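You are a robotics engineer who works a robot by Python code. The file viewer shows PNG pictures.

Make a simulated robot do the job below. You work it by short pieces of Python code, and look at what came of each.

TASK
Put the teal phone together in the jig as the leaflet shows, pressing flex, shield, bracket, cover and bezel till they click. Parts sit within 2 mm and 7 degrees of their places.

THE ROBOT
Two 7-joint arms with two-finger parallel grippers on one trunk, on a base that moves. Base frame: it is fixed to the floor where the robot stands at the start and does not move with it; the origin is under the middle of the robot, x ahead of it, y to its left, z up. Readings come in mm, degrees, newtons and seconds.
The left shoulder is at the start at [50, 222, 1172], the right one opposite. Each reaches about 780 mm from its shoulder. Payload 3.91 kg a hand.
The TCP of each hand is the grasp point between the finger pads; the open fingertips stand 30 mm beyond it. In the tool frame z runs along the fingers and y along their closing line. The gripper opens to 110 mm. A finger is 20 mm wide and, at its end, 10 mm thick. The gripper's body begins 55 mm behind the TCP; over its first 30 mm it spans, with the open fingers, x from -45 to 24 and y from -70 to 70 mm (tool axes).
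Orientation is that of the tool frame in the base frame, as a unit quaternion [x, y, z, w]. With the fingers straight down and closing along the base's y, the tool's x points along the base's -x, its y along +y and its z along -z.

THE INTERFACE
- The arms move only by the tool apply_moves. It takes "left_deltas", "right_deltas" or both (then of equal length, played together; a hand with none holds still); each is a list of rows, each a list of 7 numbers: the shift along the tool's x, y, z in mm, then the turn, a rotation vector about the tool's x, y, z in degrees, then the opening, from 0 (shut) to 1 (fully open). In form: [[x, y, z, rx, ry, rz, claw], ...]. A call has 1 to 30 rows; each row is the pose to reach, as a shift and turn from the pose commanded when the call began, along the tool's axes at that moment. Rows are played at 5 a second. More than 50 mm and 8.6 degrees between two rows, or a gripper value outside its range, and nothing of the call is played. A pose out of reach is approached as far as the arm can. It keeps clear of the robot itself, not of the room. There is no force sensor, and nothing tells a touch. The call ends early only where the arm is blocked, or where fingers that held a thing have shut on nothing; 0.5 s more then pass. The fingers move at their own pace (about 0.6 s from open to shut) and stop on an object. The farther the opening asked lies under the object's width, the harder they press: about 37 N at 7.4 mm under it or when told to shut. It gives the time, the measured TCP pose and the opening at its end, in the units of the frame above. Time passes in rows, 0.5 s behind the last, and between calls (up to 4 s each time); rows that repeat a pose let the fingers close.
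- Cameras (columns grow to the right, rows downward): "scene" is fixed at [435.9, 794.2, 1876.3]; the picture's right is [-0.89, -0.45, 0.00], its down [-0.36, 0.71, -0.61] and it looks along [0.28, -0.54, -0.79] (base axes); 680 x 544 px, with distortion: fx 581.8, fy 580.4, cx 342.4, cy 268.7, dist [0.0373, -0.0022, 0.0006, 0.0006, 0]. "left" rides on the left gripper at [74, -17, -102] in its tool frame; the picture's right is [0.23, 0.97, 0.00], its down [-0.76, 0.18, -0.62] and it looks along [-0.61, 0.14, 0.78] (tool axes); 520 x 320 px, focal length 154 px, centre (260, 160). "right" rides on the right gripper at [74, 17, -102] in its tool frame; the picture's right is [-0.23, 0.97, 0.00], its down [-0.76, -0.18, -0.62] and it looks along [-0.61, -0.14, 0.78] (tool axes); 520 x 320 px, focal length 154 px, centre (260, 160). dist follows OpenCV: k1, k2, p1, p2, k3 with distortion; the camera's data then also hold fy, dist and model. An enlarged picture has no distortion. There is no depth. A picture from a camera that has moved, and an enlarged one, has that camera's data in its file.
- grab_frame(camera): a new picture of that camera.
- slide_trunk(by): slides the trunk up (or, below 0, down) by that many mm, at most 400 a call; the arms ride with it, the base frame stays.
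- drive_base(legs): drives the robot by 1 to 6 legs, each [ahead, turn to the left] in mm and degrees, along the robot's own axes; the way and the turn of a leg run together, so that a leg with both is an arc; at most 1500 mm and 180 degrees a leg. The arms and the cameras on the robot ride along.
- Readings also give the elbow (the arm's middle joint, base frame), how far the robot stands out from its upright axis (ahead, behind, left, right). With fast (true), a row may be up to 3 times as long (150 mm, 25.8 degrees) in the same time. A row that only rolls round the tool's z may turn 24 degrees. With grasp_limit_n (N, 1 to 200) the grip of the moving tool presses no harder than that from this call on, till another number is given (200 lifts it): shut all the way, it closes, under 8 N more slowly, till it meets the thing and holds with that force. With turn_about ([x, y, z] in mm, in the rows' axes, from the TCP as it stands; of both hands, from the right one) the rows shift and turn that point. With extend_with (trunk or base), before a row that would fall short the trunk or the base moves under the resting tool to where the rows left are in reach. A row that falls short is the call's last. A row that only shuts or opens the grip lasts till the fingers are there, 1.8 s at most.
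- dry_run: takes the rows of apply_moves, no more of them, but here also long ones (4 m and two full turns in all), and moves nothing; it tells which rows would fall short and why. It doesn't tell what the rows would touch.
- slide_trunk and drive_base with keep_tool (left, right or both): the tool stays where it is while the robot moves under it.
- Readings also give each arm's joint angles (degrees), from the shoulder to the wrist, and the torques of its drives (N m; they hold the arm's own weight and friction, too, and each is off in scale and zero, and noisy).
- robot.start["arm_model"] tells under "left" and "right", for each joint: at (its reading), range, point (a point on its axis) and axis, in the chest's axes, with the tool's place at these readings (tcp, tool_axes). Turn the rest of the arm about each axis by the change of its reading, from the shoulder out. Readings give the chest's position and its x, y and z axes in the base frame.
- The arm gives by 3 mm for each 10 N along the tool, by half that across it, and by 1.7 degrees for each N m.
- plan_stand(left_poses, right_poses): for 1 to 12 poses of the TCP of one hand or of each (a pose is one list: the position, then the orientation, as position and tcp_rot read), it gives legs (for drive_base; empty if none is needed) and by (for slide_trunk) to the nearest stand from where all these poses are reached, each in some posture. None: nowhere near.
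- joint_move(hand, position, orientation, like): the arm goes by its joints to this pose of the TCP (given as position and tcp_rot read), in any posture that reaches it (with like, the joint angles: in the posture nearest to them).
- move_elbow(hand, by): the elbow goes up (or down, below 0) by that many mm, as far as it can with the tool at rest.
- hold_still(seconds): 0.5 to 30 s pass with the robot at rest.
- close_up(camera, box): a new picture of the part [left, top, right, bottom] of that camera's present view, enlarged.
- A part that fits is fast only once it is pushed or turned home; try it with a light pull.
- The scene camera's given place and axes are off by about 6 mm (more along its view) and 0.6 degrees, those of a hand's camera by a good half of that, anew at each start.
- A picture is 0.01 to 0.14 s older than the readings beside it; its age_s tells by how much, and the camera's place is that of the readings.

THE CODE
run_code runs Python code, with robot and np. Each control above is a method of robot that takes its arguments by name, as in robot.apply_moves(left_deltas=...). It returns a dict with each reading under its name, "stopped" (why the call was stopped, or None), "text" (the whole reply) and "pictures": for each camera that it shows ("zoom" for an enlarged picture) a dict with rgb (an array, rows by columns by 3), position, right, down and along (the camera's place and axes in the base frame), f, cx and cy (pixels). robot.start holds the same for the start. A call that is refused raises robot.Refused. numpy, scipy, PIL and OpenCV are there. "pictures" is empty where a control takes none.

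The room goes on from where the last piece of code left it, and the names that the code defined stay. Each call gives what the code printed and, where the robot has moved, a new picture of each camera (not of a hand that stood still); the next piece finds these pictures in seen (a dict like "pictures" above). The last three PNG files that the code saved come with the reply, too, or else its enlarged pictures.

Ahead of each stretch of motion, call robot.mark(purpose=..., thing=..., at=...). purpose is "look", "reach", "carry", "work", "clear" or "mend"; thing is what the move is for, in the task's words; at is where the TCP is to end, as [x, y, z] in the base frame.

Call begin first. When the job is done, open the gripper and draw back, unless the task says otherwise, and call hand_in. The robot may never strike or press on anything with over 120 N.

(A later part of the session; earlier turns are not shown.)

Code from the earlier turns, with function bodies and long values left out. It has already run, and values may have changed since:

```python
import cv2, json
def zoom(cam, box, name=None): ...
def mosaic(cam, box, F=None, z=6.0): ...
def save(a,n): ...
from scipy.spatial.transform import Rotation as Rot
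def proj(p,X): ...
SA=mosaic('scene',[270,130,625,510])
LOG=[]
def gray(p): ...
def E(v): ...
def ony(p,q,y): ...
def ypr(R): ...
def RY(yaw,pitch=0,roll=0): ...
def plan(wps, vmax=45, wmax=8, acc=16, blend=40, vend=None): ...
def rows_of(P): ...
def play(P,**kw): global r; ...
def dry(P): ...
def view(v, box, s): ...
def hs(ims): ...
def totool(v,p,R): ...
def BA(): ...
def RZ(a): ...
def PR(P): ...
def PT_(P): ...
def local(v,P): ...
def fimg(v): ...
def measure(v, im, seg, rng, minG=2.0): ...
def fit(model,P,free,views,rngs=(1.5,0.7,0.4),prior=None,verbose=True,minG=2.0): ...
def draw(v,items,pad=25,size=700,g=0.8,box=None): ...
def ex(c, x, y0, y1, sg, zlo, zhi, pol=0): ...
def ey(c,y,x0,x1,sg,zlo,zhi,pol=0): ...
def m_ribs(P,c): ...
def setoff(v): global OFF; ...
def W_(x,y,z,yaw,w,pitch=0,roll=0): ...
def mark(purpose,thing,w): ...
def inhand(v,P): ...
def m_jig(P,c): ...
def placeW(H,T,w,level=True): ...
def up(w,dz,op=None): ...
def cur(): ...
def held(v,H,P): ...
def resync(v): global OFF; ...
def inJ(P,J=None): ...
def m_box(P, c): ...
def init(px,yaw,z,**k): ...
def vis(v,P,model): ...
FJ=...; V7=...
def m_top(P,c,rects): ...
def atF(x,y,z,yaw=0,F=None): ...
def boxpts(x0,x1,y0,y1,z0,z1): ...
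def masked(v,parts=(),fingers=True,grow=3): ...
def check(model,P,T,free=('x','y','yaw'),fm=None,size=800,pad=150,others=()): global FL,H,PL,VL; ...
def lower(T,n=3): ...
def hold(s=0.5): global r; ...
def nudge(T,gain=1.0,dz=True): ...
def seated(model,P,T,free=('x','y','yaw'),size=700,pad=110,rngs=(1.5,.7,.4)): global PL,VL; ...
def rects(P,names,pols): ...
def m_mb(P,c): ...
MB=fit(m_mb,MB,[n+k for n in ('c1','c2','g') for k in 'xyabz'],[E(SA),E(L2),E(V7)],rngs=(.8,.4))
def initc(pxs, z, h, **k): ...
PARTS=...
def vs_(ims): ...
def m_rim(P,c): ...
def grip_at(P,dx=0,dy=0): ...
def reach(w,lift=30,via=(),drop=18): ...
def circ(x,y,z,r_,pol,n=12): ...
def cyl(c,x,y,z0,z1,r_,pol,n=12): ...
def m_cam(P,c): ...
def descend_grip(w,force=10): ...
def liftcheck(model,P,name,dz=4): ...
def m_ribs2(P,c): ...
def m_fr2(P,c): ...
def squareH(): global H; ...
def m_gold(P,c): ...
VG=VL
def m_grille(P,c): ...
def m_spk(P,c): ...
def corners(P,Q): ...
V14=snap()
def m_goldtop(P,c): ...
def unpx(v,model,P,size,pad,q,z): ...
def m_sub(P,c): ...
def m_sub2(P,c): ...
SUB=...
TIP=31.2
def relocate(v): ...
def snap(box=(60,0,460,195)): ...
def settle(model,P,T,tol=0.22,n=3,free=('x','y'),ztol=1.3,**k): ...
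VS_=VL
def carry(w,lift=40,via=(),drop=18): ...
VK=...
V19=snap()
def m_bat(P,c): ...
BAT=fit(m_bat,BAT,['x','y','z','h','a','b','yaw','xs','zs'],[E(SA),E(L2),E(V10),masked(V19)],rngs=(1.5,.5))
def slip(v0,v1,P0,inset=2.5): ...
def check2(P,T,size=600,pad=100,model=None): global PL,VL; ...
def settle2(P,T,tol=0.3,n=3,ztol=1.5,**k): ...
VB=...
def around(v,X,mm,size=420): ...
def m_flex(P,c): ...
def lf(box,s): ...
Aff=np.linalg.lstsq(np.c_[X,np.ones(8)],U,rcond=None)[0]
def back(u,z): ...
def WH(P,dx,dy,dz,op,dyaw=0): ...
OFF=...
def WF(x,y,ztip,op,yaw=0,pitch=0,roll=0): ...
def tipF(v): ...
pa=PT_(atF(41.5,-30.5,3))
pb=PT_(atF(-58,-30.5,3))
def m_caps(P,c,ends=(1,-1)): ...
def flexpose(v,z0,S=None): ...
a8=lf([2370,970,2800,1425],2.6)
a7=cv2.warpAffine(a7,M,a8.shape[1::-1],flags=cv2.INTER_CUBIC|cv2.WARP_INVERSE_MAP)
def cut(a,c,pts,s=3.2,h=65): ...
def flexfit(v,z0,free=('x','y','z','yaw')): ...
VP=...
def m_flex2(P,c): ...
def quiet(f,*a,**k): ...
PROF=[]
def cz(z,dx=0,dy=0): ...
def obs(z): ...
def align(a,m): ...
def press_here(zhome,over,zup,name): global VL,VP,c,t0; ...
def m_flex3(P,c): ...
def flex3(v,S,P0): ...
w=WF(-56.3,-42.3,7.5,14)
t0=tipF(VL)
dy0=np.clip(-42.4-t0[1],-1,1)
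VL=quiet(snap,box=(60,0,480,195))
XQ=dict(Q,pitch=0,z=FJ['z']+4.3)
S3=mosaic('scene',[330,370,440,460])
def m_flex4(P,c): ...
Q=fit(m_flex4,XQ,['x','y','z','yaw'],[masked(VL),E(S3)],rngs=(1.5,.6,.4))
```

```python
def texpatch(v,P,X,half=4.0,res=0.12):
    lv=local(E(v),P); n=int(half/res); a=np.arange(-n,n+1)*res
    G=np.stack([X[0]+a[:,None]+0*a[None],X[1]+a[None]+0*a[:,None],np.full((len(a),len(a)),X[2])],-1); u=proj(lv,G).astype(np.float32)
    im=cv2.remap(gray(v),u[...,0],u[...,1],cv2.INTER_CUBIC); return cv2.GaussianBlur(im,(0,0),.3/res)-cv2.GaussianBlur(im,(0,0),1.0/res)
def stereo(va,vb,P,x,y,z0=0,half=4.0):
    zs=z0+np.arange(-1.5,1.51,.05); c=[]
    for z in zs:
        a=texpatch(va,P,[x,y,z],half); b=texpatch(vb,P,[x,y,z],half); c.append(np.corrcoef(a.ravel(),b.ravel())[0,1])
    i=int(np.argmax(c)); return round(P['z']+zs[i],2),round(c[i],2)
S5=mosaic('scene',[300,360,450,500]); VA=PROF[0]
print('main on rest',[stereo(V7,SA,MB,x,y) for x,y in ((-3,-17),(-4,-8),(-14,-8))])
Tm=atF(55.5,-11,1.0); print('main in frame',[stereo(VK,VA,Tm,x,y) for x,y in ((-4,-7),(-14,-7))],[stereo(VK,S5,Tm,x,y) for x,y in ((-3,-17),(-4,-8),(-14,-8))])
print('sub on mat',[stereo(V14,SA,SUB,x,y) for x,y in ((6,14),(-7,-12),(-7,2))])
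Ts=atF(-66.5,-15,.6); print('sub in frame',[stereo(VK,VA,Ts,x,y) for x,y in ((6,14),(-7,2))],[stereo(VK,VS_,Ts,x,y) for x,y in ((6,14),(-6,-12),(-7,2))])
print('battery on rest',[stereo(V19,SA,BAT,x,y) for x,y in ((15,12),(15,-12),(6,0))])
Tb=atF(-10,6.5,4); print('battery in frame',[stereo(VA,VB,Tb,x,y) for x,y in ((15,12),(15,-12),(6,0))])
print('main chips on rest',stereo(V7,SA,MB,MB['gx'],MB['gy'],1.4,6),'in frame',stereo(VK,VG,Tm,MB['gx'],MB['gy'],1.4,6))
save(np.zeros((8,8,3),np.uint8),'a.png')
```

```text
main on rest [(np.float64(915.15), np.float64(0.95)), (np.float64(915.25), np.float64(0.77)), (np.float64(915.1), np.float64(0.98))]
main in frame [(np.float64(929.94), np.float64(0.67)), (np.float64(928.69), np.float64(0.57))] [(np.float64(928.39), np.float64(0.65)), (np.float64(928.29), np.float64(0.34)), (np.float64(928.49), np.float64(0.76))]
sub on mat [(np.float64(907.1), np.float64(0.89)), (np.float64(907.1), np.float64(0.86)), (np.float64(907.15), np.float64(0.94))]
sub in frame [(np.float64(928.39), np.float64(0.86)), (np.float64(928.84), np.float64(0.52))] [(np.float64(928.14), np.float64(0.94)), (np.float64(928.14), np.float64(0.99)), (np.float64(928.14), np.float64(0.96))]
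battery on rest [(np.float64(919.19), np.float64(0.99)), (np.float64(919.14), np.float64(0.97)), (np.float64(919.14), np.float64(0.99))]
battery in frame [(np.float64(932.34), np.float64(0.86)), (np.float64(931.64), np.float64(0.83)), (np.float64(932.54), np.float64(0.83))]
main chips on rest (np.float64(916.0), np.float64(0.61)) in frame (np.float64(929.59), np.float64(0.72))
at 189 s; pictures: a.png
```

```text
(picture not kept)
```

```python
import inspect
VL=snap(box=(60,0,480,195)); print(tipF(VL))
save(VL['rgb'],'a.png')
g=robot.grab_frame(camera='scene'); save(cv2.resize(g['pictures']['scene']['rgb'],None,fx=2,fy=2,interpolation=cv2.INTER_CUBIC),'b.png')
import os; print([f for f in os.listdir('.')])
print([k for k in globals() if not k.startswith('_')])
```

```text
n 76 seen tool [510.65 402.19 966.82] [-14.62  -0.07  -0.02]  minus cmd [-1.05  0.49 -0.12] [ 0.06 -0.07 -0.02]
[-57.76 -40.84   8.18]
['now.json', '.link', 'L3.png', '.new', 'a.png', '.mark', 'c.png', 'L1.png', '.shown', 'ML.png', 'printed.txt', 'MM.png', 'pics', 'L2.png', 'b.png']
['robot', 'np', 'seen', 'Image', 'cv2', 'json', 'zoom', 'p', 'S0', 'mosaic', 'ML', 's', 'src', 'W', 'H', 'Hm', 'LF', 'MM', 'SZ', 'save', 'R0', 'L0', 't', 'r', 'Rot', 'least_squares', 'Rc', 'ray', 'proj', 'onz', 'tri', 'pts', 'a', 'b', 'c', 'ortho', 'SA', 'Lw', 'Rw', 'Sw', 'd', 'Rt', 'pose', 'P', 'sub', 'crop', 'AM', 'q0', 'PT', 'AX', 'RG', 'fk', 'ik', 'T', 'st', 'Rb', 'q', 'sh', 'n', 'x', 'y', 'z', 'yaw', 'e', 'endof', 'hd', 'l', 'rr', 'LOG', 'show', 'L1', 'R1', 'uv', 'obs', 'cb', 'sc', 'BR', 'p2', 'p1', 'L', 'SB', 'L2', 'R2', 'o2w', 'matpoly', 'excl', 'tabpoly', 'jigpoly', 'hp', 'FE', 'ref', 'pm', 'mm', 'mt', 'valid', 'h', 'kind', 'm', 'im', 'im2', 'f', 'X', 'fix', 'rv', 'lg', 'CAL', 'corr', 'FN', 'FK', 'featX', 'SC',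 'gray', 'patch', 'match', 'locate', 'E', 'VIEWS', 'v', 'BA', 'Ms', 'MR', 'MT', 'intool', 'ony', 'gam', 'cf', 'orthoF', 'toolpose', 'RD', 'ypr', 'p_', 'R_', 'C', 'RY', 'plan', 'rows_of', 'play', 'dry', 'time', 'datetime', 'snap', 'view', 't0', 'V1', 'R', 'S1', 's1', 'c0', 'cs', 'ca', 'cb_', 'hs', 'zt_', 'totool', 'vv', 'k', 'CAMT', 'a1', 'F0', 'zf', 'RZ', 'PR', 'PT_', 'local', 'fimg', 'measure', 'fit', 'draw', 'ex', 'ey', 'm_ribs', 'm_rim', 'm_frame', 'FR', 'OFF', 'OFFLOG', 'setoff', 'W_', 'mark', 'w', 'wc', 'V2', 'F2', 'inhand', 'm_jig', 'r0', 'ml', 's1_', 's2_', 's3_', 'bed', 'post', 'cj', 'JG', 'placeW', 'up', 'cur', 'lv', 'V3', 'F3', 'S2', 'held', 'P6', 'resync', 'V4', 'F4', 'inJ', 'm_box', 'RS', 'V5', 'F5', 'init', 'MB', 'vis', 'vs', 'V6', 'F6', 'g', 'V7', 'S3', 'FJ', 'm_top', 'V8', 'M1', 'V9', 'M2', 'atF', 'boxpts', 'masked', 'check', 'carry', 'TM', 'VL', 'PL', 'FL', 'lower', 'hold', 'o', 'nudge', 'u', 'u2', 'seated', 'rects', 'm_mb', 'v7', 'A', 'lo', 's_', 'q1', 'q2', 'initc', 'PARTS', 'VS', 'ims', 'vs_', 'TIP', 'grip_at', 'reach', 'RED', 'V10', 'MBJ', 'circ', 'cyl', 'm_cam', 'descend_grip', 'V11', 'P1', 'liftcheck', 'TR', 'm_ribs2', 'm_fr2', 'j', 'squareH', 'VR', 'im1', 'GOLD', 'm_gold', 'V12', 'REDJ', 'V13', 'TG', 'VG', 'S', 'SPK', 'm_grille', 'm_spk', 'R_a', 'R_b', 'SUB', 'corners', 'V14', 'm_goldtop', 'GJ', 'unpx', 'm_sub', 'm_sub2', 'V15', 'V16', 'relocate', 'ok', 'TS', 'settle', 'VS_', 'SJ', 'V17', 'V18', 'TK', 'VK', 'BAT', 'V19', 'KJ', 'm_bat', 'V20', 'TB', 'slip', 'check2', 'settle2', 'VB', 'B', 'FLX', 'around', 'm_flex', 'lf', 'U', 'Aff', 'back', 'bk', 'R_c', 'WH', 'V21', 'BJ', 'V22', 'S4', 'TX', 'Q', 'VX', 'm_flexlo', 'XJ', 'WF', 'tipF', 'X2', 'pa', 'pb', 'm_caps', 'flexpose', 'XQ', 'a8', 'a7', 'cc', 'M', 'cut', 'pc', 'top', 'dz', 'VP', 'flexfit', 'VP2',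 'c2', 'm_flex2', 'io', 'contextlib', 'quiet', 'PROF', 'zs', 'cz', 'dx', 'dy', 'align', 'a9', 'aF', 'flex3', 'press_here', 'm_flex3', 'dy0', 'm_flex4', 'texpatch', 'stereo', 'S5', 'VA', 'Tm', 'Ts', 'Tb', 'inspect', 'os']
at 189 s; pictures: b.png
```

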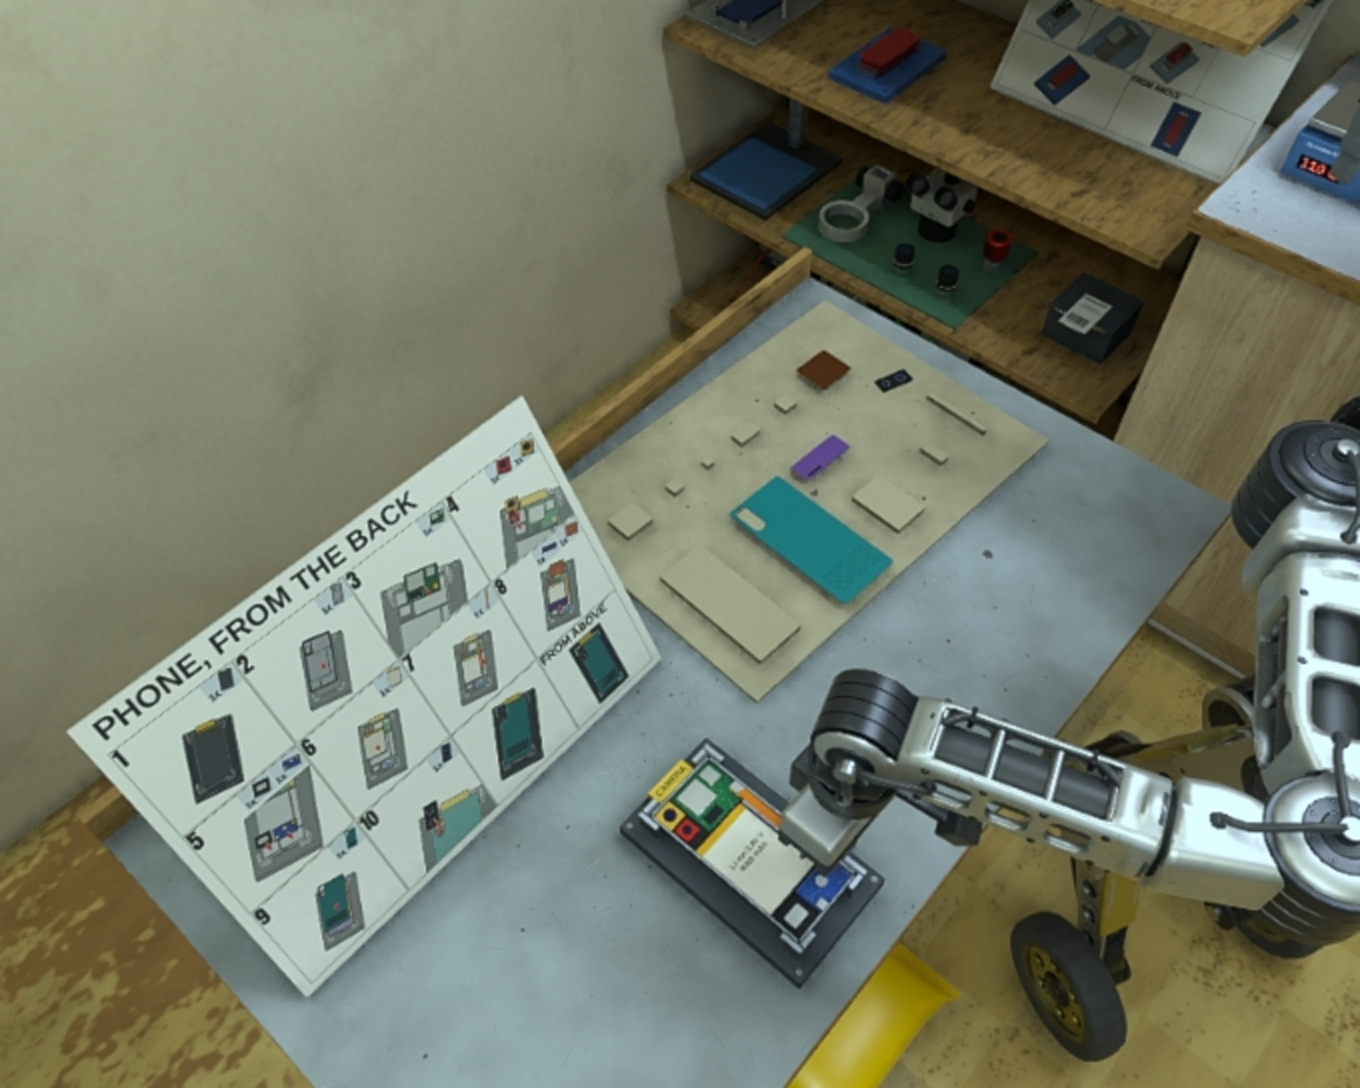

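```python
save(VL['rgb'],'a.png')
m7=mosaic('scene',[215,285,265,360]); 
print(m7['rgb'].shape)
save(cv2.resize(m7['rgb'],None,fx=2,fy=2,interpolation=cv2.INTER_CUBIC),'b.png')
mj=mosaic('scene',[300,360,450,500]); save(mj['rgb'],'c.png')
print(os.getcwd())
```

```text
(519, 648, 3)
/workdir/runs/start0
at 189 s; pictures: b.png, c.png
```

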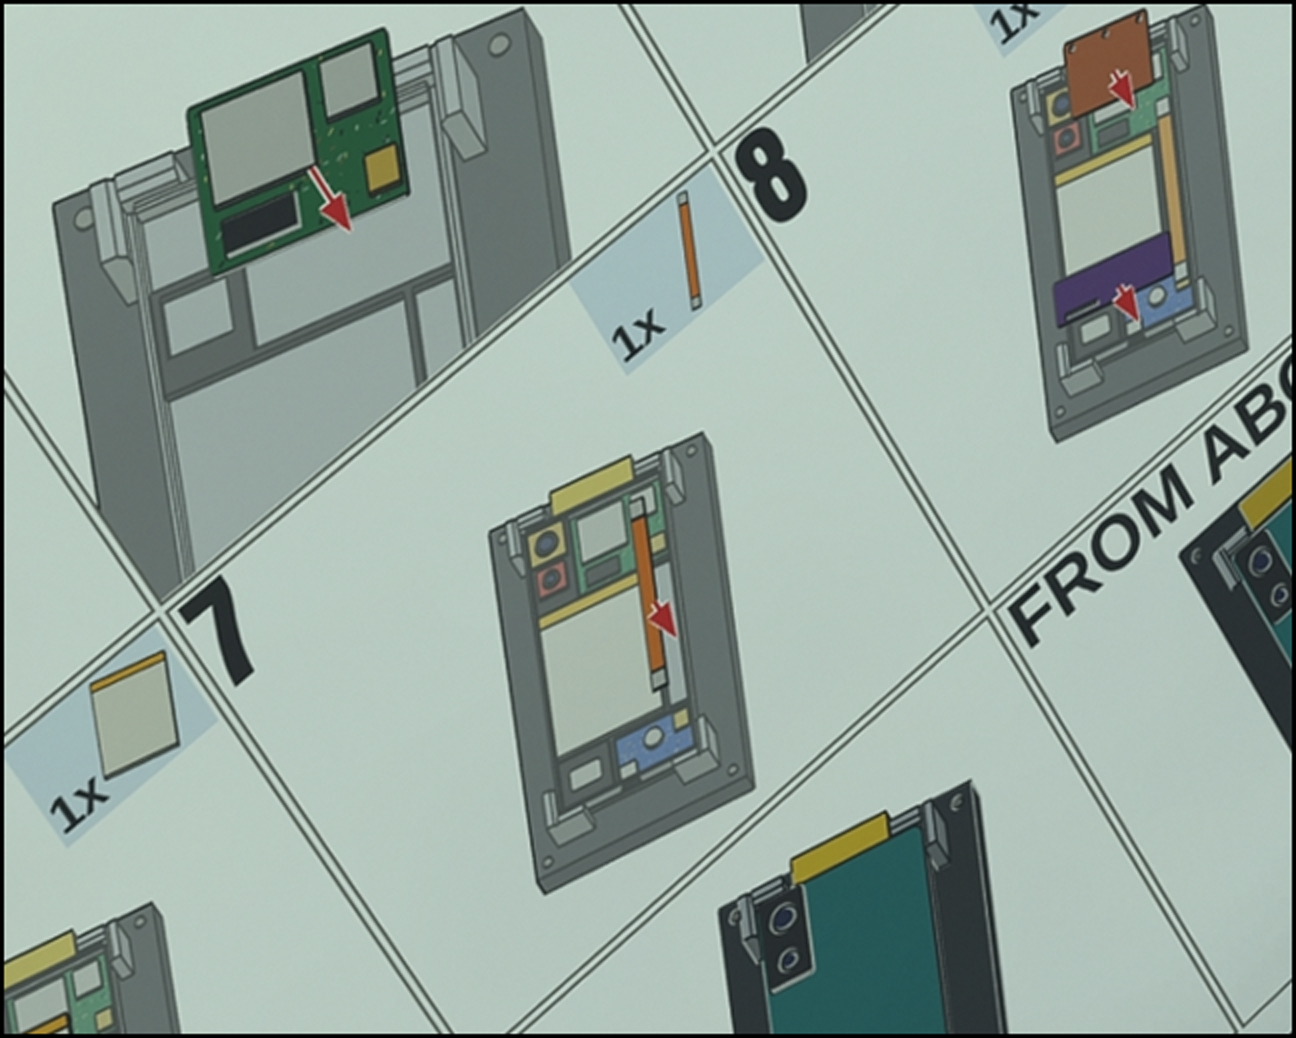

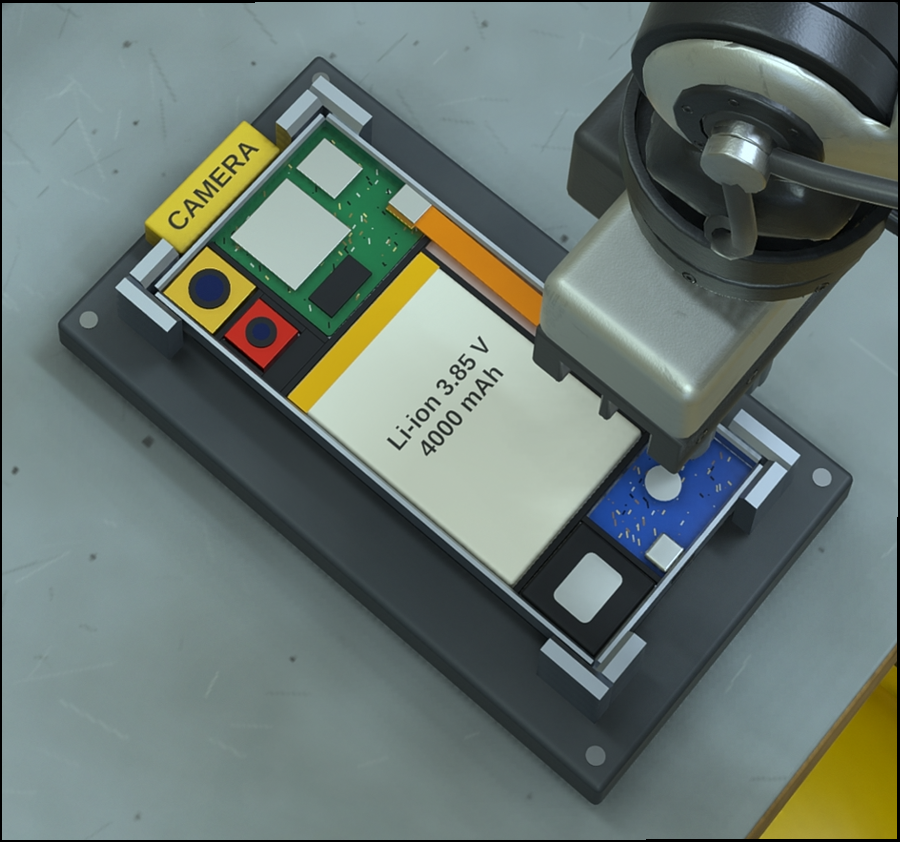

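View /workdir/runs/start0/a.png

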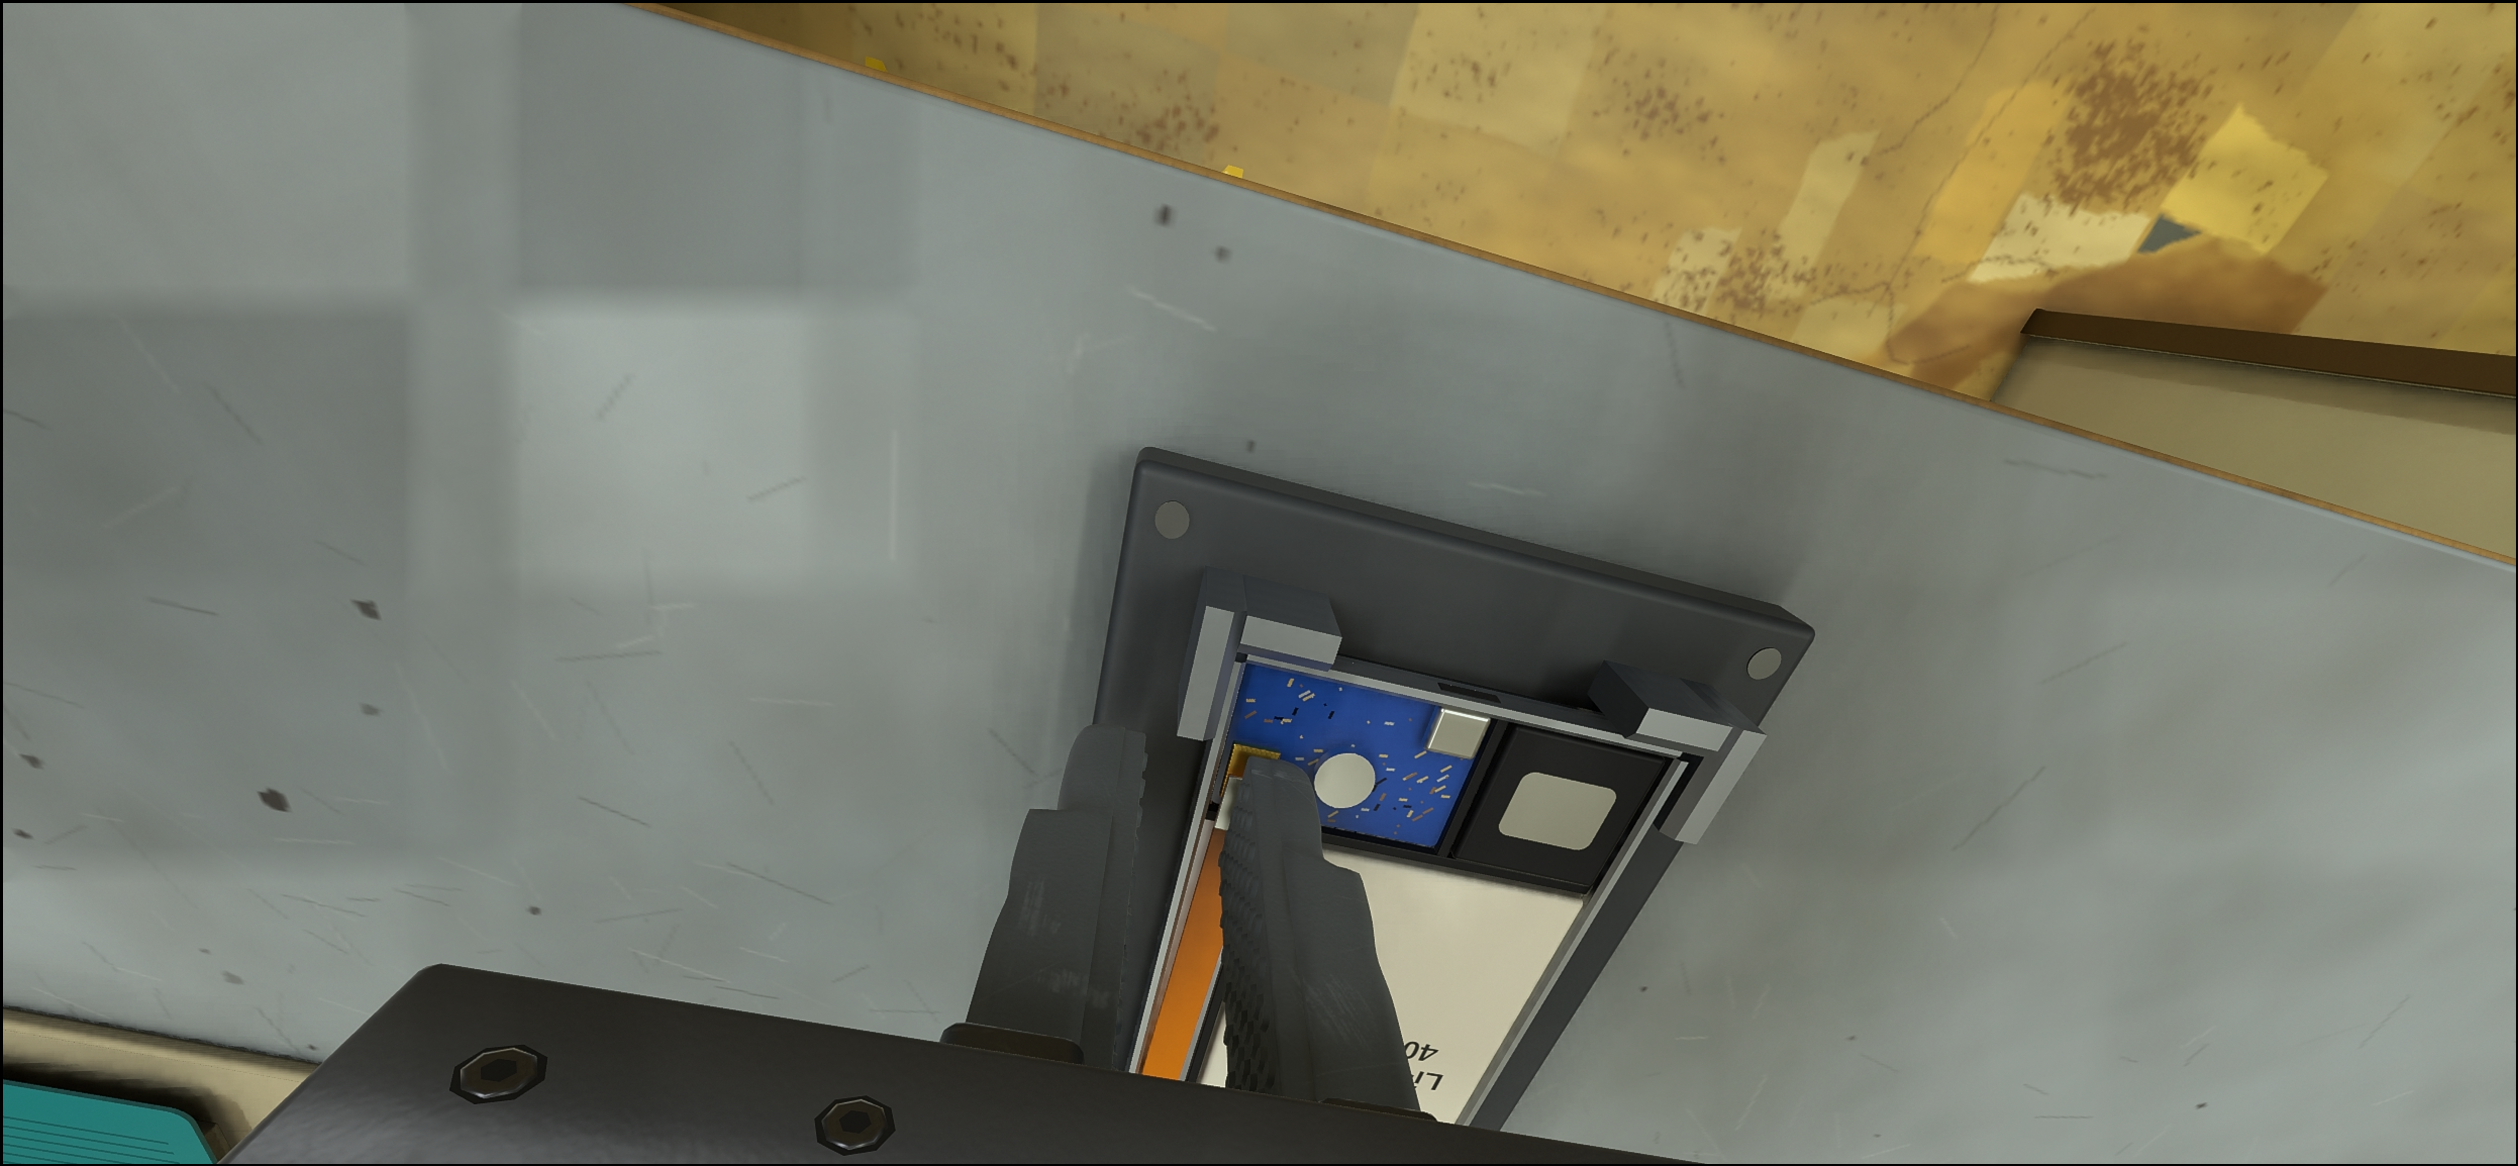

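```python
np.set_printoptions(precision=2,suppress=True,linewidth=200)
for k,P_ in PARTS.items(): print(k,{a:round(float(b),2) for a,b in P_.items()})
for n in ['FLX','XJ','X2','XQ','MBJ','SJ','KJ','BJ','REDJ','GJ','FJ','JG']:
    P_=globals()[n]; print(n,inJ(P_,FJ),{a:round(float(b),2) for a,b in P_.items() if a not in ('x','y','yaw','pitch','roll')})
print(PROF if len(str(PROF))<3000 else str(PROF)[:3000])
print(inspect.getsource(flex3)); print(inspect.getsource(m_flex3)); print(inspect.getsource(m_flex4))
```

```text
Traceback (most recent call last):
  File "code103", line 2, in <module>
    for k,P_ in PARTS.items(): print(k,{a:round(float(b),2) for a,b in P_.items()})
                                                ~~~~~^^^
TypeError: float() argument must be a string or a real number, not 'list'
at 189 s; pictures: none, as the robot has not moved
```

```python
print(len(LOG)); print(LOG[-1]['text'][:1800])
for i,r_ in enumerate(LOG[-48:]):
    p_=np.array(r_['left_position'],float); R_=Rot.from_quat(r_['left_tcp_rot']).as_matrix()
    t_=PR(FJ).T@(p_+R_@[0,0,TIP]-PT_(FJ))
    print(i,r_.get('time'),t_,ypr(R_),r_['left_gripper_width'],r_['left_joint torques'])
```

```text
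112
clock: 189.2
left_position: [512.6, 401.8, 967.8]
left_tcp_rot: [0.127, 0.992, 0.001, -0.001]
left_gripper_width: 14.9
left_joint angles: [92.6, 143.5, -92.4, 100.8, 87.7, -89.5, -18.2]
left_joint torques: [-6.13, -1.58, 7.79, 1.07, 0.05, -0.06, -0.04]
left_elbow: [225.3, 362.1, 1163.6]
right_position: [290.3, -353.1, 1229.0]
right_tcp_rot: [0.334, 0.942, 0.0, 0.001]
right_gripper_width: 110.1
right_joint angles: [113.8, 29.8, -67.9, 104.5, -58.6, 115.1, -94.0]
right_joint torques: [9.36, 0.35, 2.91, -2.51, 0.09, -0.01, 0.01]
right_elbow: [103.3, -526.4, 1285.0]
left joints allow a turn about the tool's z of: [150.0, -190.0]
trunk travel left (down, up): [-414.0, 69.0]
robot x, y, heading: [101.1, -70.0, -39.0]
stands out: [372.0, 293.0, 686.0, 420.0]
chest position: [101.4, -69.8, 1172.0]
chest axes: [[0.7759, -0.6309, 0.0], [0.6309, 0.7759, 0.0], [0.0, 0.0, 1.0]]
0 None [ -5.47 -40.21   3.97] [-14.71  -0.32   1.08] 14.4 [-4.19, -2.58, -1.24, 1.15, 0.54, 0.19, -0.03]
1 None [ -6.42 -39.13   5.56] [-14.59  -0.08   0.24] 14.5 [-4.47, -4.2, 7.69, 1.71, -0.02, -0.01, -0.03]
2 None [ -8.18 -23.09   9.16] [-103.32   -0.25   -0.05] 110.1 [-3.82, -1.91, 7.36, 1.57, -0.08, 0.06, 0.02]
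3 None [ -6.53 -24.07   5.16] [-103.32   -0.16    0.02] 110.1 [-3.88, -2.07, 7.57, 1.59, -0.06, 0.03, -0.01]
4 None [ -6.5  -24.16   5.16] [-103.32   -0.16    0.02] 107.5 [-4.43, -2.89, 7.75, 1.32, -0.02, -0.02, -0.03]
5 None [ -6.62 -24.97   7.56] [-104.7     0.05   -0.25] 107.5 [-3.92, -1.86, 7.42, 1.63, -0.1, 0.04, -0.02]
6 None [ -7.88 -24.91   4.36] [-104.13    0.23   -0.11] 107.5 [-3.87, -3.5, 7.43, 1.59, -0.04, 0.03, 0.0]
7 None [ -6.26 -24.38   4.86] [-104.13    0.23   -0.11] 107.5 [-4.41, -2.19, 7.53, 1.58, -0.07, 0.05, 0.0]
8 None [ -7.91 -25.11   2.96] [-104.13    0.21   -0.27] 107.5 [-4.65, -2.98, 6.14, 1.1, 0.06, 0.02, -0.02]
9 None [ -7.95 -25.22   2.56] [-104.06    0.33   -0.61] 107.5 [-4.45, -2.47, 4.38, 1.08, 0.22, 0.09, 0.0]
10 None [ -8.05 -25.24   2.56] [-104.06    0.33   -0.61] 107.5 [-3.98, -1.83, 4.42, 1.19, 0.19, 0.17, -0.02]
11 None [ -8.41 -25.19   2.66] [-104.22    0.4    -0.7 ] 106.8 [-4.04, -2.31, 5.81, 1.39, 0.1, 0.17, -0.01]
12 None [ -7.04 -24.23   2.16] [-104.29    0.44   -0.38] 109.5 [-4.65, -1.56, 4.44, 0.91, 0.12, -0.15, -0.01]
13 None [ -7.37 -25.56   8.56] [-104.13    0.18    0.14] 91.1 [-4.44, -2.48, 7.77, 1.28, -0.02, 0.02, -0.04]
14 None [ -6.83 -24.23   4.16] [-104.13    0.25    0.05] 91.1 [-4.37, -2.39, 4.11, 1.28, 0.16, 0.06, -0.02]
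15 None [ -5.86 -24.24   7.96] [-104.13    0.18    0.14] 91.1 [-4.62, -1.88, 7.95, 1.49, -0.02, -0.04, -0.01]
16 None [ -6.99 -24.64   5.56] [-104.13    0.18    0.14] 91.1 [-3.92, -2.02, 7.71, 1.12, -0.06, 0.06, -0.07]
17 None [ -5.52 -23.94   4.16] [-104.13    0.18    0.14] 91.1 [-3.84, -3.23, 7.56, 1.49, -0.07, 0.04, 0.0]
18 None [ -6.99 -26.6    5.56] [-104.13    0.18    0.14] 91.1 [-3.9, -2.74, 7.62, 1.25, -0.06, 0.06, -0.03]
19 None [ -6.99 -26.6    5.36] [-104.13    0.18    0.14] 91.1 [-4.12, -2.76, 6.9, 1.08, 0.04, -0.01, -0.02]
20 None [ -7.07 -26.72   5.26] [-104.13    0.18    0.14] 91.1 [-4.41, -3.05, 5.44, 1.17, 0.1, 0.11, -0.02]
21 None [ -7.14 -26.74   5.06] [-104.13    0.32   -0.04] 91.1 [-4.4, -1.17, 2.3, 1.98, 0.53, -0.13, 0.04]
22 None [ -6.77 -24.99   3.96] [-104.22    0.32   -0.04] 91.1 [-4.05, -1.44, -1.96, 0.46, 0.02, 0.1, -0.02]
23 None [ -6.78 -24.91   3.76] [-104.22    0.48   -0.06] 91.1 [-4.67, -1.18, -6.84, 0.82, 0.48, 0.08, 0.0]
24 None [ -6.54 -23.59   3.86] [-104.13    0.18    0.14] 91.1 [-4.36, -2.14, 7.61, 1.38, -0.06, 0.03, -0.03]
25 None [ -6.73 -24.46   7.26] [-104.13    0.18    0.14] 91.1 [-4.53, -2.41, 7.64, 1.27, -0.01, 0.02, -0.03]
26 None [ -6.66 -24.34   7.06] [-104.13    0.18    0.14] 110.0 [-4.43, -2.65, 7.67, 1.23, -0.04, 0.01, -0.04]
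27 None [ -8.82 -23.57   4.26] [-104.13    0.18    0.14] 110.0 [-4.34, -3.32, 7.21, 0.98, -0.05, -0.03, 0.0]
28 None [ -8.86 -23.62   4.26] [-104.13    0.09    0.07] 107.6 [-4.36, -2.66, 7.72, 1.37, -0.02, 0.0, -0.04]
29 None [ -6.74 -36.25  14.06] [75.14 -0.18 -0.14] 107.6 [-3.89, -2.21, 7.77, 1.32, -0.01, 0.05, -0.05]
30 None [ -7.86 -36.06   9.96] [75.05 -0.07  0.09] 107.6 [-3.78, -2.19, 7.37, 1.12, -0.02, 0.06, -0.02]
31 None [ -7.64 -34.98  10.46] [75.05 -0.09 -0.07] 107.6 [-4.46, -1.49, 7.79, 1.03, 0.07, 0.01, -0.06]
32 None [ -7.67 -34.88  10.46] [75.05 -0.09 -0.07] 107.0 [-4.32, -1.88, 7.79, 1.2, 0.03, -0.01, -0.04]
33 None [ -7.67 -34.88  10.46] [75.05 -0.09 -0.07] 110.1 [-4.35, -2.1, 7.81, 1.17, 0.02, 0.0, -0.04]
34 None [ -5.27 -23.91   7.46] [75.46 -0.09 -0.07] 90.8 [-4.09, -1.4, 7.9, 1.52, 0.03, 0.0, -0.01]
35 None [ -6.37 -22.6    5.96] [75.46 -0.16  0.02] 90.8 [-3.85, -1.67, 7.46, 1.03, 0.03, 0.05, -0.05]
36 None [ -5.38 -22.45   4.76] [75.62 -0.16  0.02] 90.9 [-4.16, -3.16, 6.93, 0.93, 0.04, 0.13, -0.07]
37 None [ -5.26 -22.52   4.56] [75.46 -0.16  0.02] 90.9 [-4.46, -2.84, 4.12, 1.09, 0.25, 0.07, -0.03]
38 None [ -5.22 -22.47   4.46] [75.37 -0.25 -0.05] 90.9 [-3.8, -2.9, 0.93, 1.26, 0.33, 0.28, -0.03]
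39 None [ -5.4  -22.76   4.76] [75.37 -0.16  0.02] 90.9 [-3.97, -2.02, 6.75, 1.18, 0.06, 0.13, -0.04]
40 None [ -5.66 -23.04   6.36] [75.62 -0.02 -0.16] 90.8 [-4.67, -2.64, 8.0, 1.5, 0.05, -0.05, 0.01]
41 None [ 41.4  -40.64   6.16] [-14.7    0.14   0.21] 14.9 [-2.35, -1.48, 7.68, 1.41, -0.06, 0.01, 0.01]
42 None [ 40.81 -40.64   3.86] [-14.59  -0.07   0.36] 15.0 [-3.66, -2.73, 3.48, 1.57, 0.24, -0.01, 0.01]
43 None [ 41.96 -40.39  10.26] [-14.59   0.14   0.21] 14.9 [-3.18, -1.83, 7.99, 1.27, 0.05, -0.09, -0.03]
44 None [-54.74 -41.2    7.36] [-14.7    0.01   0.11] 14.9 [-5.85, -1.08, 7.34, 1.03, 0.0, 0.05, -0.05]
45 None [-55.84 -40.79   5.06] [-14.59   0.14   0.21] 14.9 [-5.94, -0.95, 7.4, 0.96, -0.01, 0.03, -0.06]
46 None [-56.12 -40.34   4.46] [-14.59  -0.06   0.47] 14.9 [-5.25, -1.03, 2.64, 1.26, 0.08, 0.06, 0.01]
47 None [-55.88 -40.66   9.16] [-14.59   0.13   0.1 ] 14.9 [-6.13, -1.58, 7.79, 1.07, 0.05, -0.06, -0.04]
at 189 s; pictures: none, as the robot has not moved
```

```python
def pr(P_): return {a:(round(float(b),2) if np.isscalar(b) else b) for a,b in P_.items()}
for k,P_ in PARTS.items(): print(k,pr(P_))
for n in ['FLX','XJ','X2','XQ','MBJ','SJ','KJ','BJ','REDJ','GJ','FJ','JG']:
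    P_=globals()[n]; print(n,inJ(P_,FJ),{a:b for a,b in pr(P_).items() if a not in ('x','y','yaw','pitch','roll')})
print(len(PROF), [type(a) for a in PROF[0]] if isinstance(PROF[0],(list,tuple)) else type(PROF[0]))
```

```text
red {'x': 566.79, 'y': -58.9, 'z': 910.27, 'yaw': -64.5, 'pitch': 0.0, 'roll': 0.0, 'a': 7.4, 'b': 7.4, 'h': 3.77, 'pol': [-0.3, 1, 1]}
gold {'x': 756.27, 'y': -232.13, 'z': 910.0, 'yaw': -48.4, 'pitch': 0.0, 'roll': 0.0, 'a': 9.4, 'b': 9.4, 'h': 3.9, 'pol': [0, 0, 1], 'top': 1.25, 'lr': 5.6}
spk {'x': 795.42, 'y': 107.1, 'z': 909.61, 'yaw': -48.3, 'pitch': 0.0, 'roll': 0.0, 'a': 13.43, 'b': 12.9, 'h': 2.76, 'pol': 1.0}
sub {'x': 625.94, 'y': -65.88, 'z': 906.94, 'yaw': 11.61, 'pitch': 0.0, 'roll': 0.0, 'a': 13.03, 'b': 20.56, 'h': 0.62, 'pol': [1, 0.5, -0.7]}
batt {'x': 605.26, 'y': 10.95, 'z': 918.47, 'yaw': -18.45, 'pitch': 0.0, 'roll': 0.0, 'a': 40.41, 'b': 28.78, 'h': 4.13, 'pol': -1.0}
brk {'x': 699.58, 'y': -14.66, 'z': 914.81, 'yaw': -18.49, 'pitch': 0.0, 'roll': 0.0, 'a': 12.94, 'b': 34.94, 'h': 0.99, 'pol': [0, 1, -1], 'm': 3.0}
shd {'x': 749.08, 'y': -141.07, 'z': 914.94, 'yaw': -18.54, 'pitch': 0.0, 'roll': 0.0, 'a': 22.41, 'b': 24.35, 'h': 0.34, 'pol': [-0.5, 1, 1], 'm': 3.0}
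cov {'x': 665.83, 'y': 91.94, 'z': 915.5, 'yaw': -18.46, 'pitch': 0.0, 'roll': 0.0, 'a': 80.77, 'b': 37.74, 'h': 2.16, 'pol': [1, 0, -0.3], 'm': 6.0}
bez {'x': 672.29, 'y': -167.03, 'z': 908.19, 'yaw': -124.2, 'pitch': 0.0, 'roll': 0.0, 'a': 20.9, 'b': 9.86, 'h': 1.87, 'pol': 1.0, 'm': 3.0}
FLX [ 346.54 -385.34  -15.42  -43.1     5.32   -0.  ] {'z': 912.02, 'a': 53.75, 'b': 3.9, 'h': 0.79, 'l': 9.66, 'top': 0.63}
XJ [ -7.31 -30.71   4.98   0.19   0.     0.  ] {'z': 932.42, 'a': 53.75, 'b': 3.9, 'h': 0.79, 'l': 9.66, 'top': 0.63}
X2 [ -6.73 -29.61   4.35   1.39   0.     0.  ] {'z': 931.79, 'a': 53.75, 'b': 3.9, 'h': 0.79, 'l': 9.66, 'top': 0.63}
XQ [ -6.86 -31.3    4.3  179.43   0.     0.  ] {'z': 931.74, 'a': 53.75, 'b': 3.9, 'h': 0.79, 'l': 9.66, 'top': 0.63}
MBJ [ 55.94 -10.84   0.91   0.19   0.13  -0.05] {'z': 928.35, 'a': 21.9, 'b': 24.4, 'h': 1.2, 'pol': [1, -0.3, 0.3], 'top': 2.5, 'c1x': 6.45, 'c1y': 8.62, 'c1a': 12.45, 'c1b': 12.36, 'c1z': 1.3, 'c2x': 11.43, 'c2y': -14.45, 'c2a': 7.49, 'c2b': 6.44, 'c2z': 1.33, 'gx': -14.09, 'gy': -19.43, 'ga': 5.05, 'gb': 4.07, 'gz': 1.37}
SJ [-66.57 -14.99   0.44   0.13   0.66  -0.63] {'z': 927.88, 'a': 13.21, 'b': 20.67, 'h': 0.8, 'pol': [1, 0.5, -0.7], 'gx': 5.76, 'gy': -15.42, 'ga': 4.96, 'gb': 3.79, 'gz': 1.51, 'mx': 2.8, 'my': 0.12, 'mz': 2.77, 'mr': 5.11}
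KJ [-66.57  21.85   3.1   -0.31   0.     0.  ] {'z': 930.54, 'a': 12.9, 'b': 13.47, 'h': 2.6, 'pol': 1.0, 'gx': -0.0, 'gy': 0.07, 'ga': 6.13, 'gb': 8.61, 'gz': 0.75, 'top': 0.8}
BJ [-10.24   6.37   3.98   0.06   0.03   0.37] {'z': 931.42, 'a': 40.44, 'b': 28.94, 'h': 0.5, 'pol': -1.0, 'm': 3.0, 'xs': 33.38, 'zs': 0.17}
REDJ [ 48.39  26.33   3.99 -89.78   0.     0.  ] {'z': 931.44, 'a': 7.4, 'b': 7.4, 'h': 3.89, 'pol': [-0.3, 1, 1], 'top': 1.27, 'lr': 4.35}
GJ [67.7  26.14  3.77  0.45 -3.14 -0.48] {'z': 931.21, 'a': 9.2, 'b': 9.2, 'h': 4.2, 'pol': [0, 0, 1], 'top': 0.85, 'lr': 5.96}
FJ [0. 0. 0. 0. 0. 0.] {'z': 927.44, 'hr': 1.9, 'wr': 2.0, 'xa': -52.0, 'xb': 32.0, 'ya': -24.0, 'yb': 7.0, 'yc': 15.0, 'xg': 58.0, 'xr': 48.0, 'yr': 26.0, 'rr': 8.0, 'a': 80.0, 'b': 38.05, 'hw': 5.0}
JG [-0.58  0.28 -3.58  0.17  0.    0.  ] {'z': 923.86, 'A': 98.0, 'B': 56.0, 'zb': -7.24, 'hp': 12.19, 'ba': 77.96, 'bb': 34.98, 'pa': 87.63, 'pb': 44.61, 'sa': 93.02, 'sb': 51.01, 'sr': 2.69}
8 <class 'dict'>
at 189 s; pictures: none, as the robot has not moved
```

```python
def avgzoom(cam,box,n=6):
    t=[zoom(cam,box) for _ in range(n)]; o=dict(t[0]); o['rgb']=np.mean([a['rgb'].astype(np.float32) for a in t],0).astype(np.uint8); return o
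z8=avgzoom('scene',[255,272,310,316]); print(z8['rgb'].shape,z8['f'])
save(cv2.resize(z8['rgb'],None,fx=2.4,fy=2.4,interpolation=cv2.INTER_CUBIC),'a.png')
for n in ['a7','a8','a9','aF','lf','LF']:
    o_=globals()[n]; print(n,type(o_),getattr(o_,'shape',None))
```

```text
(545, 680, 3) 7192.7
a7 <class 'numpy.ndarray'> (1183, 1118, 3)
a8 <class 'numpy.ndarray'> (1183, 1118, 3)
a9 <class 'numpy.ndarray'> (1183, 1118, 3)
aF <class 'numpy.ndarray'> (1254, 1188, 3)
lf <class 'function'> None
LF <class 'numpy.ndarray'> (2100, 3000, 3)
at 189 s; pictures: a.png
```

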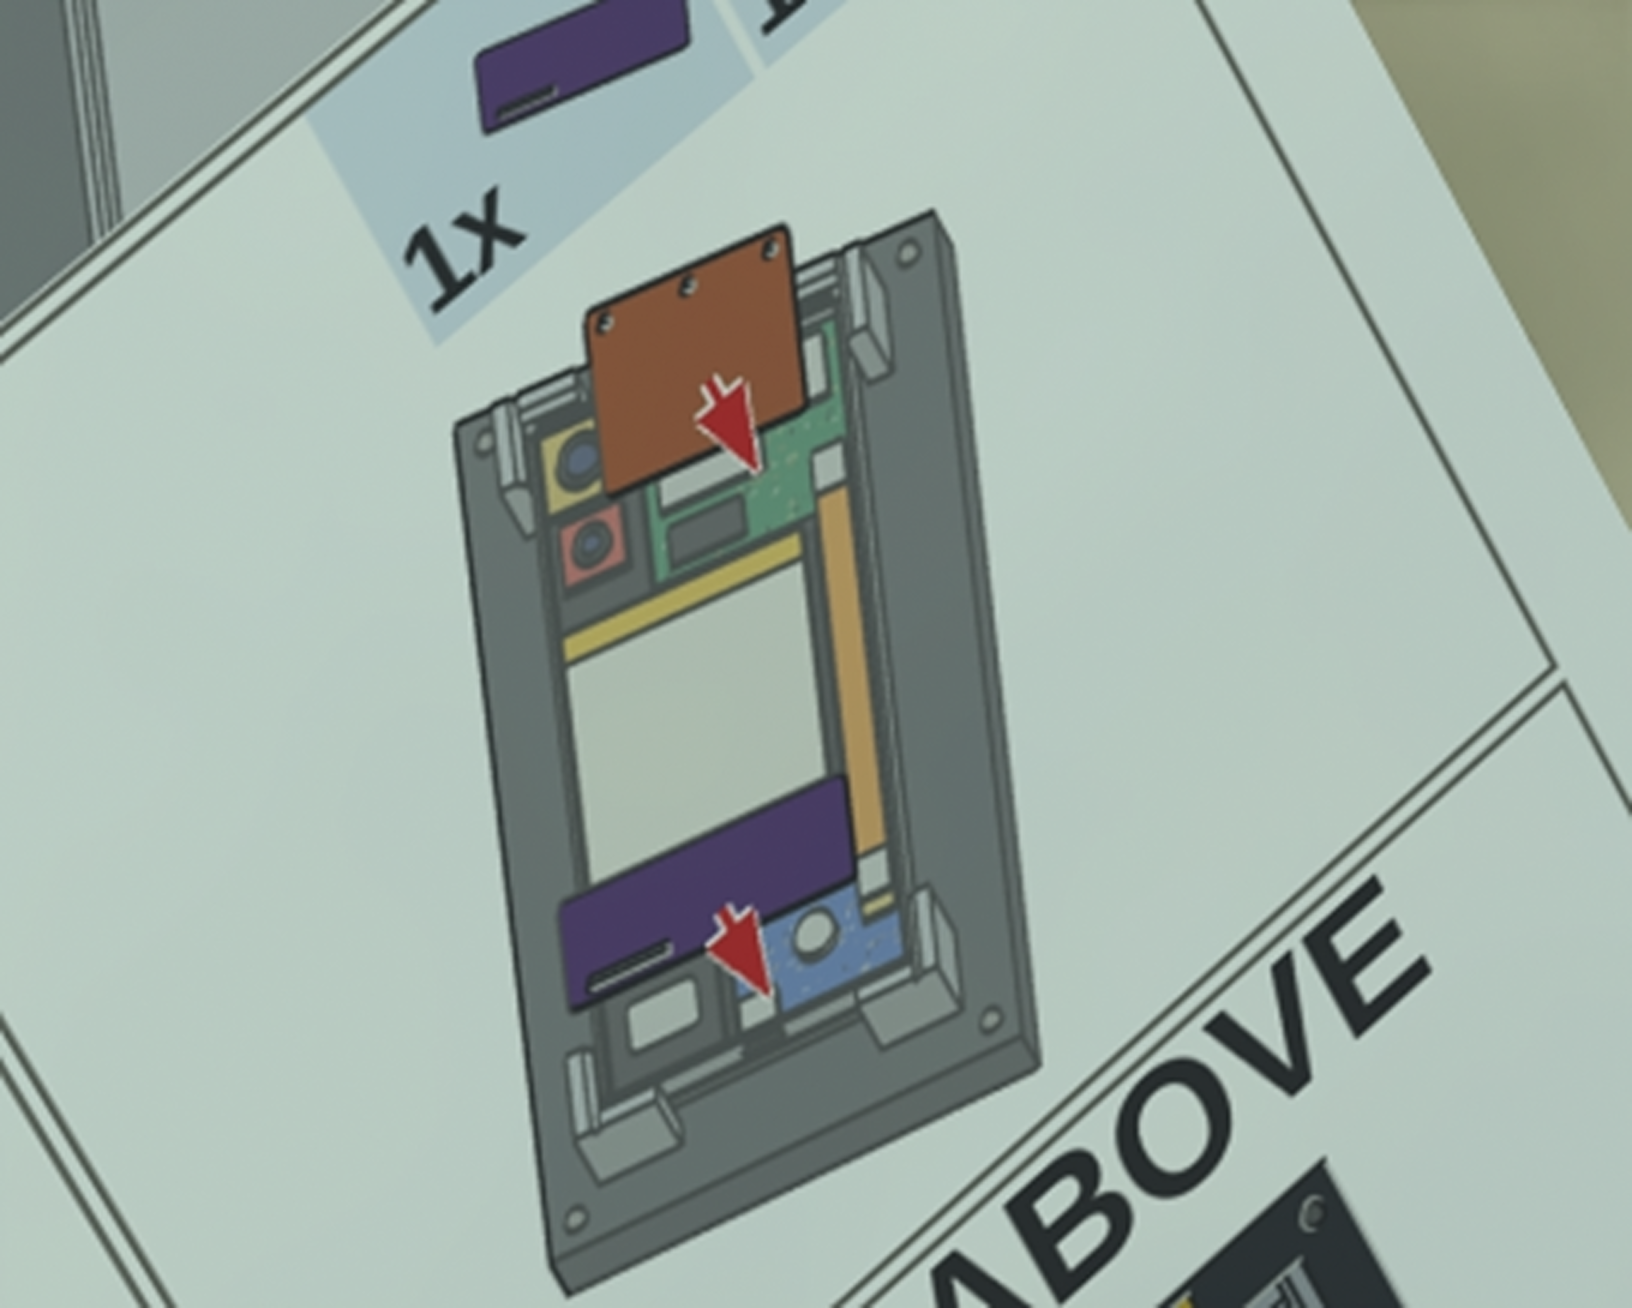

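```python
print(Aff)
def ap(X): return np.c_[np.array(X,float).reshape(-1,3),np.ones(np.array(X).size//3)]@Aff
def rectp(x0,x1,y0,y1,z): return ap([[x0,y0,z],[x1,y0,z],[x1,y1,z],[x0,y1,z]])
def panel(img,c,polys,half=110,k=3.4):
    u=ap(c)[0]; M=np.array([[k,0,k*(half-u[0])],[0,k,k*(half-u[1])]])
    o=cv2.warpAffine(img,M,(int(2*half*k*.8),int(2*half*k)),flags=cv2.INTER_CUBIC)
    for q,col in polys: cv2.polylines(o,[np.int32((q@M[:,:2].T+M[:,2])*16)],True,col,1,cv2.LINE_AA,4)
    return o
def fl(xc,col): return [(rectp(xc+s*53.75,xc+s*44.1,-34.4,-26.6,3.6),col) for s in (1,-1)]
ref_=[(rectp(23.14,30.2,-22.6,35.3,4.1),(0,0,255)),(rectp(36.8,46.9,-34.4,-26.3,2.2),(0,255,0)),(rectp(-65.8,-55.8,-34.3,-26.5,2.2),(0,255,0)),
      (ap([[-63.77+5.1*np.cos(t),-14.87+5.1*np.sin(t),3.3] for t in np.linspace(0,6.28,24)]),(0,0,255))]
rows_=[]
for c_ in ([36,-26,3],[-58,-26,3]):
    rows_.append(np.hstack([panel(a8,c_,[]),panel(a8,c_,ref_+fl(-7.4,(255,0,0))),panel(a7,c_,ref_)]))
save(np.vstack(rows_),'a.png')
```

```text
[[  1.97  -4.35]
 [ -5.42  -1.57]
 [  0.01  -3.3 ]
 [548.1  532.41]]
at 189 s; pictures: a.png
```

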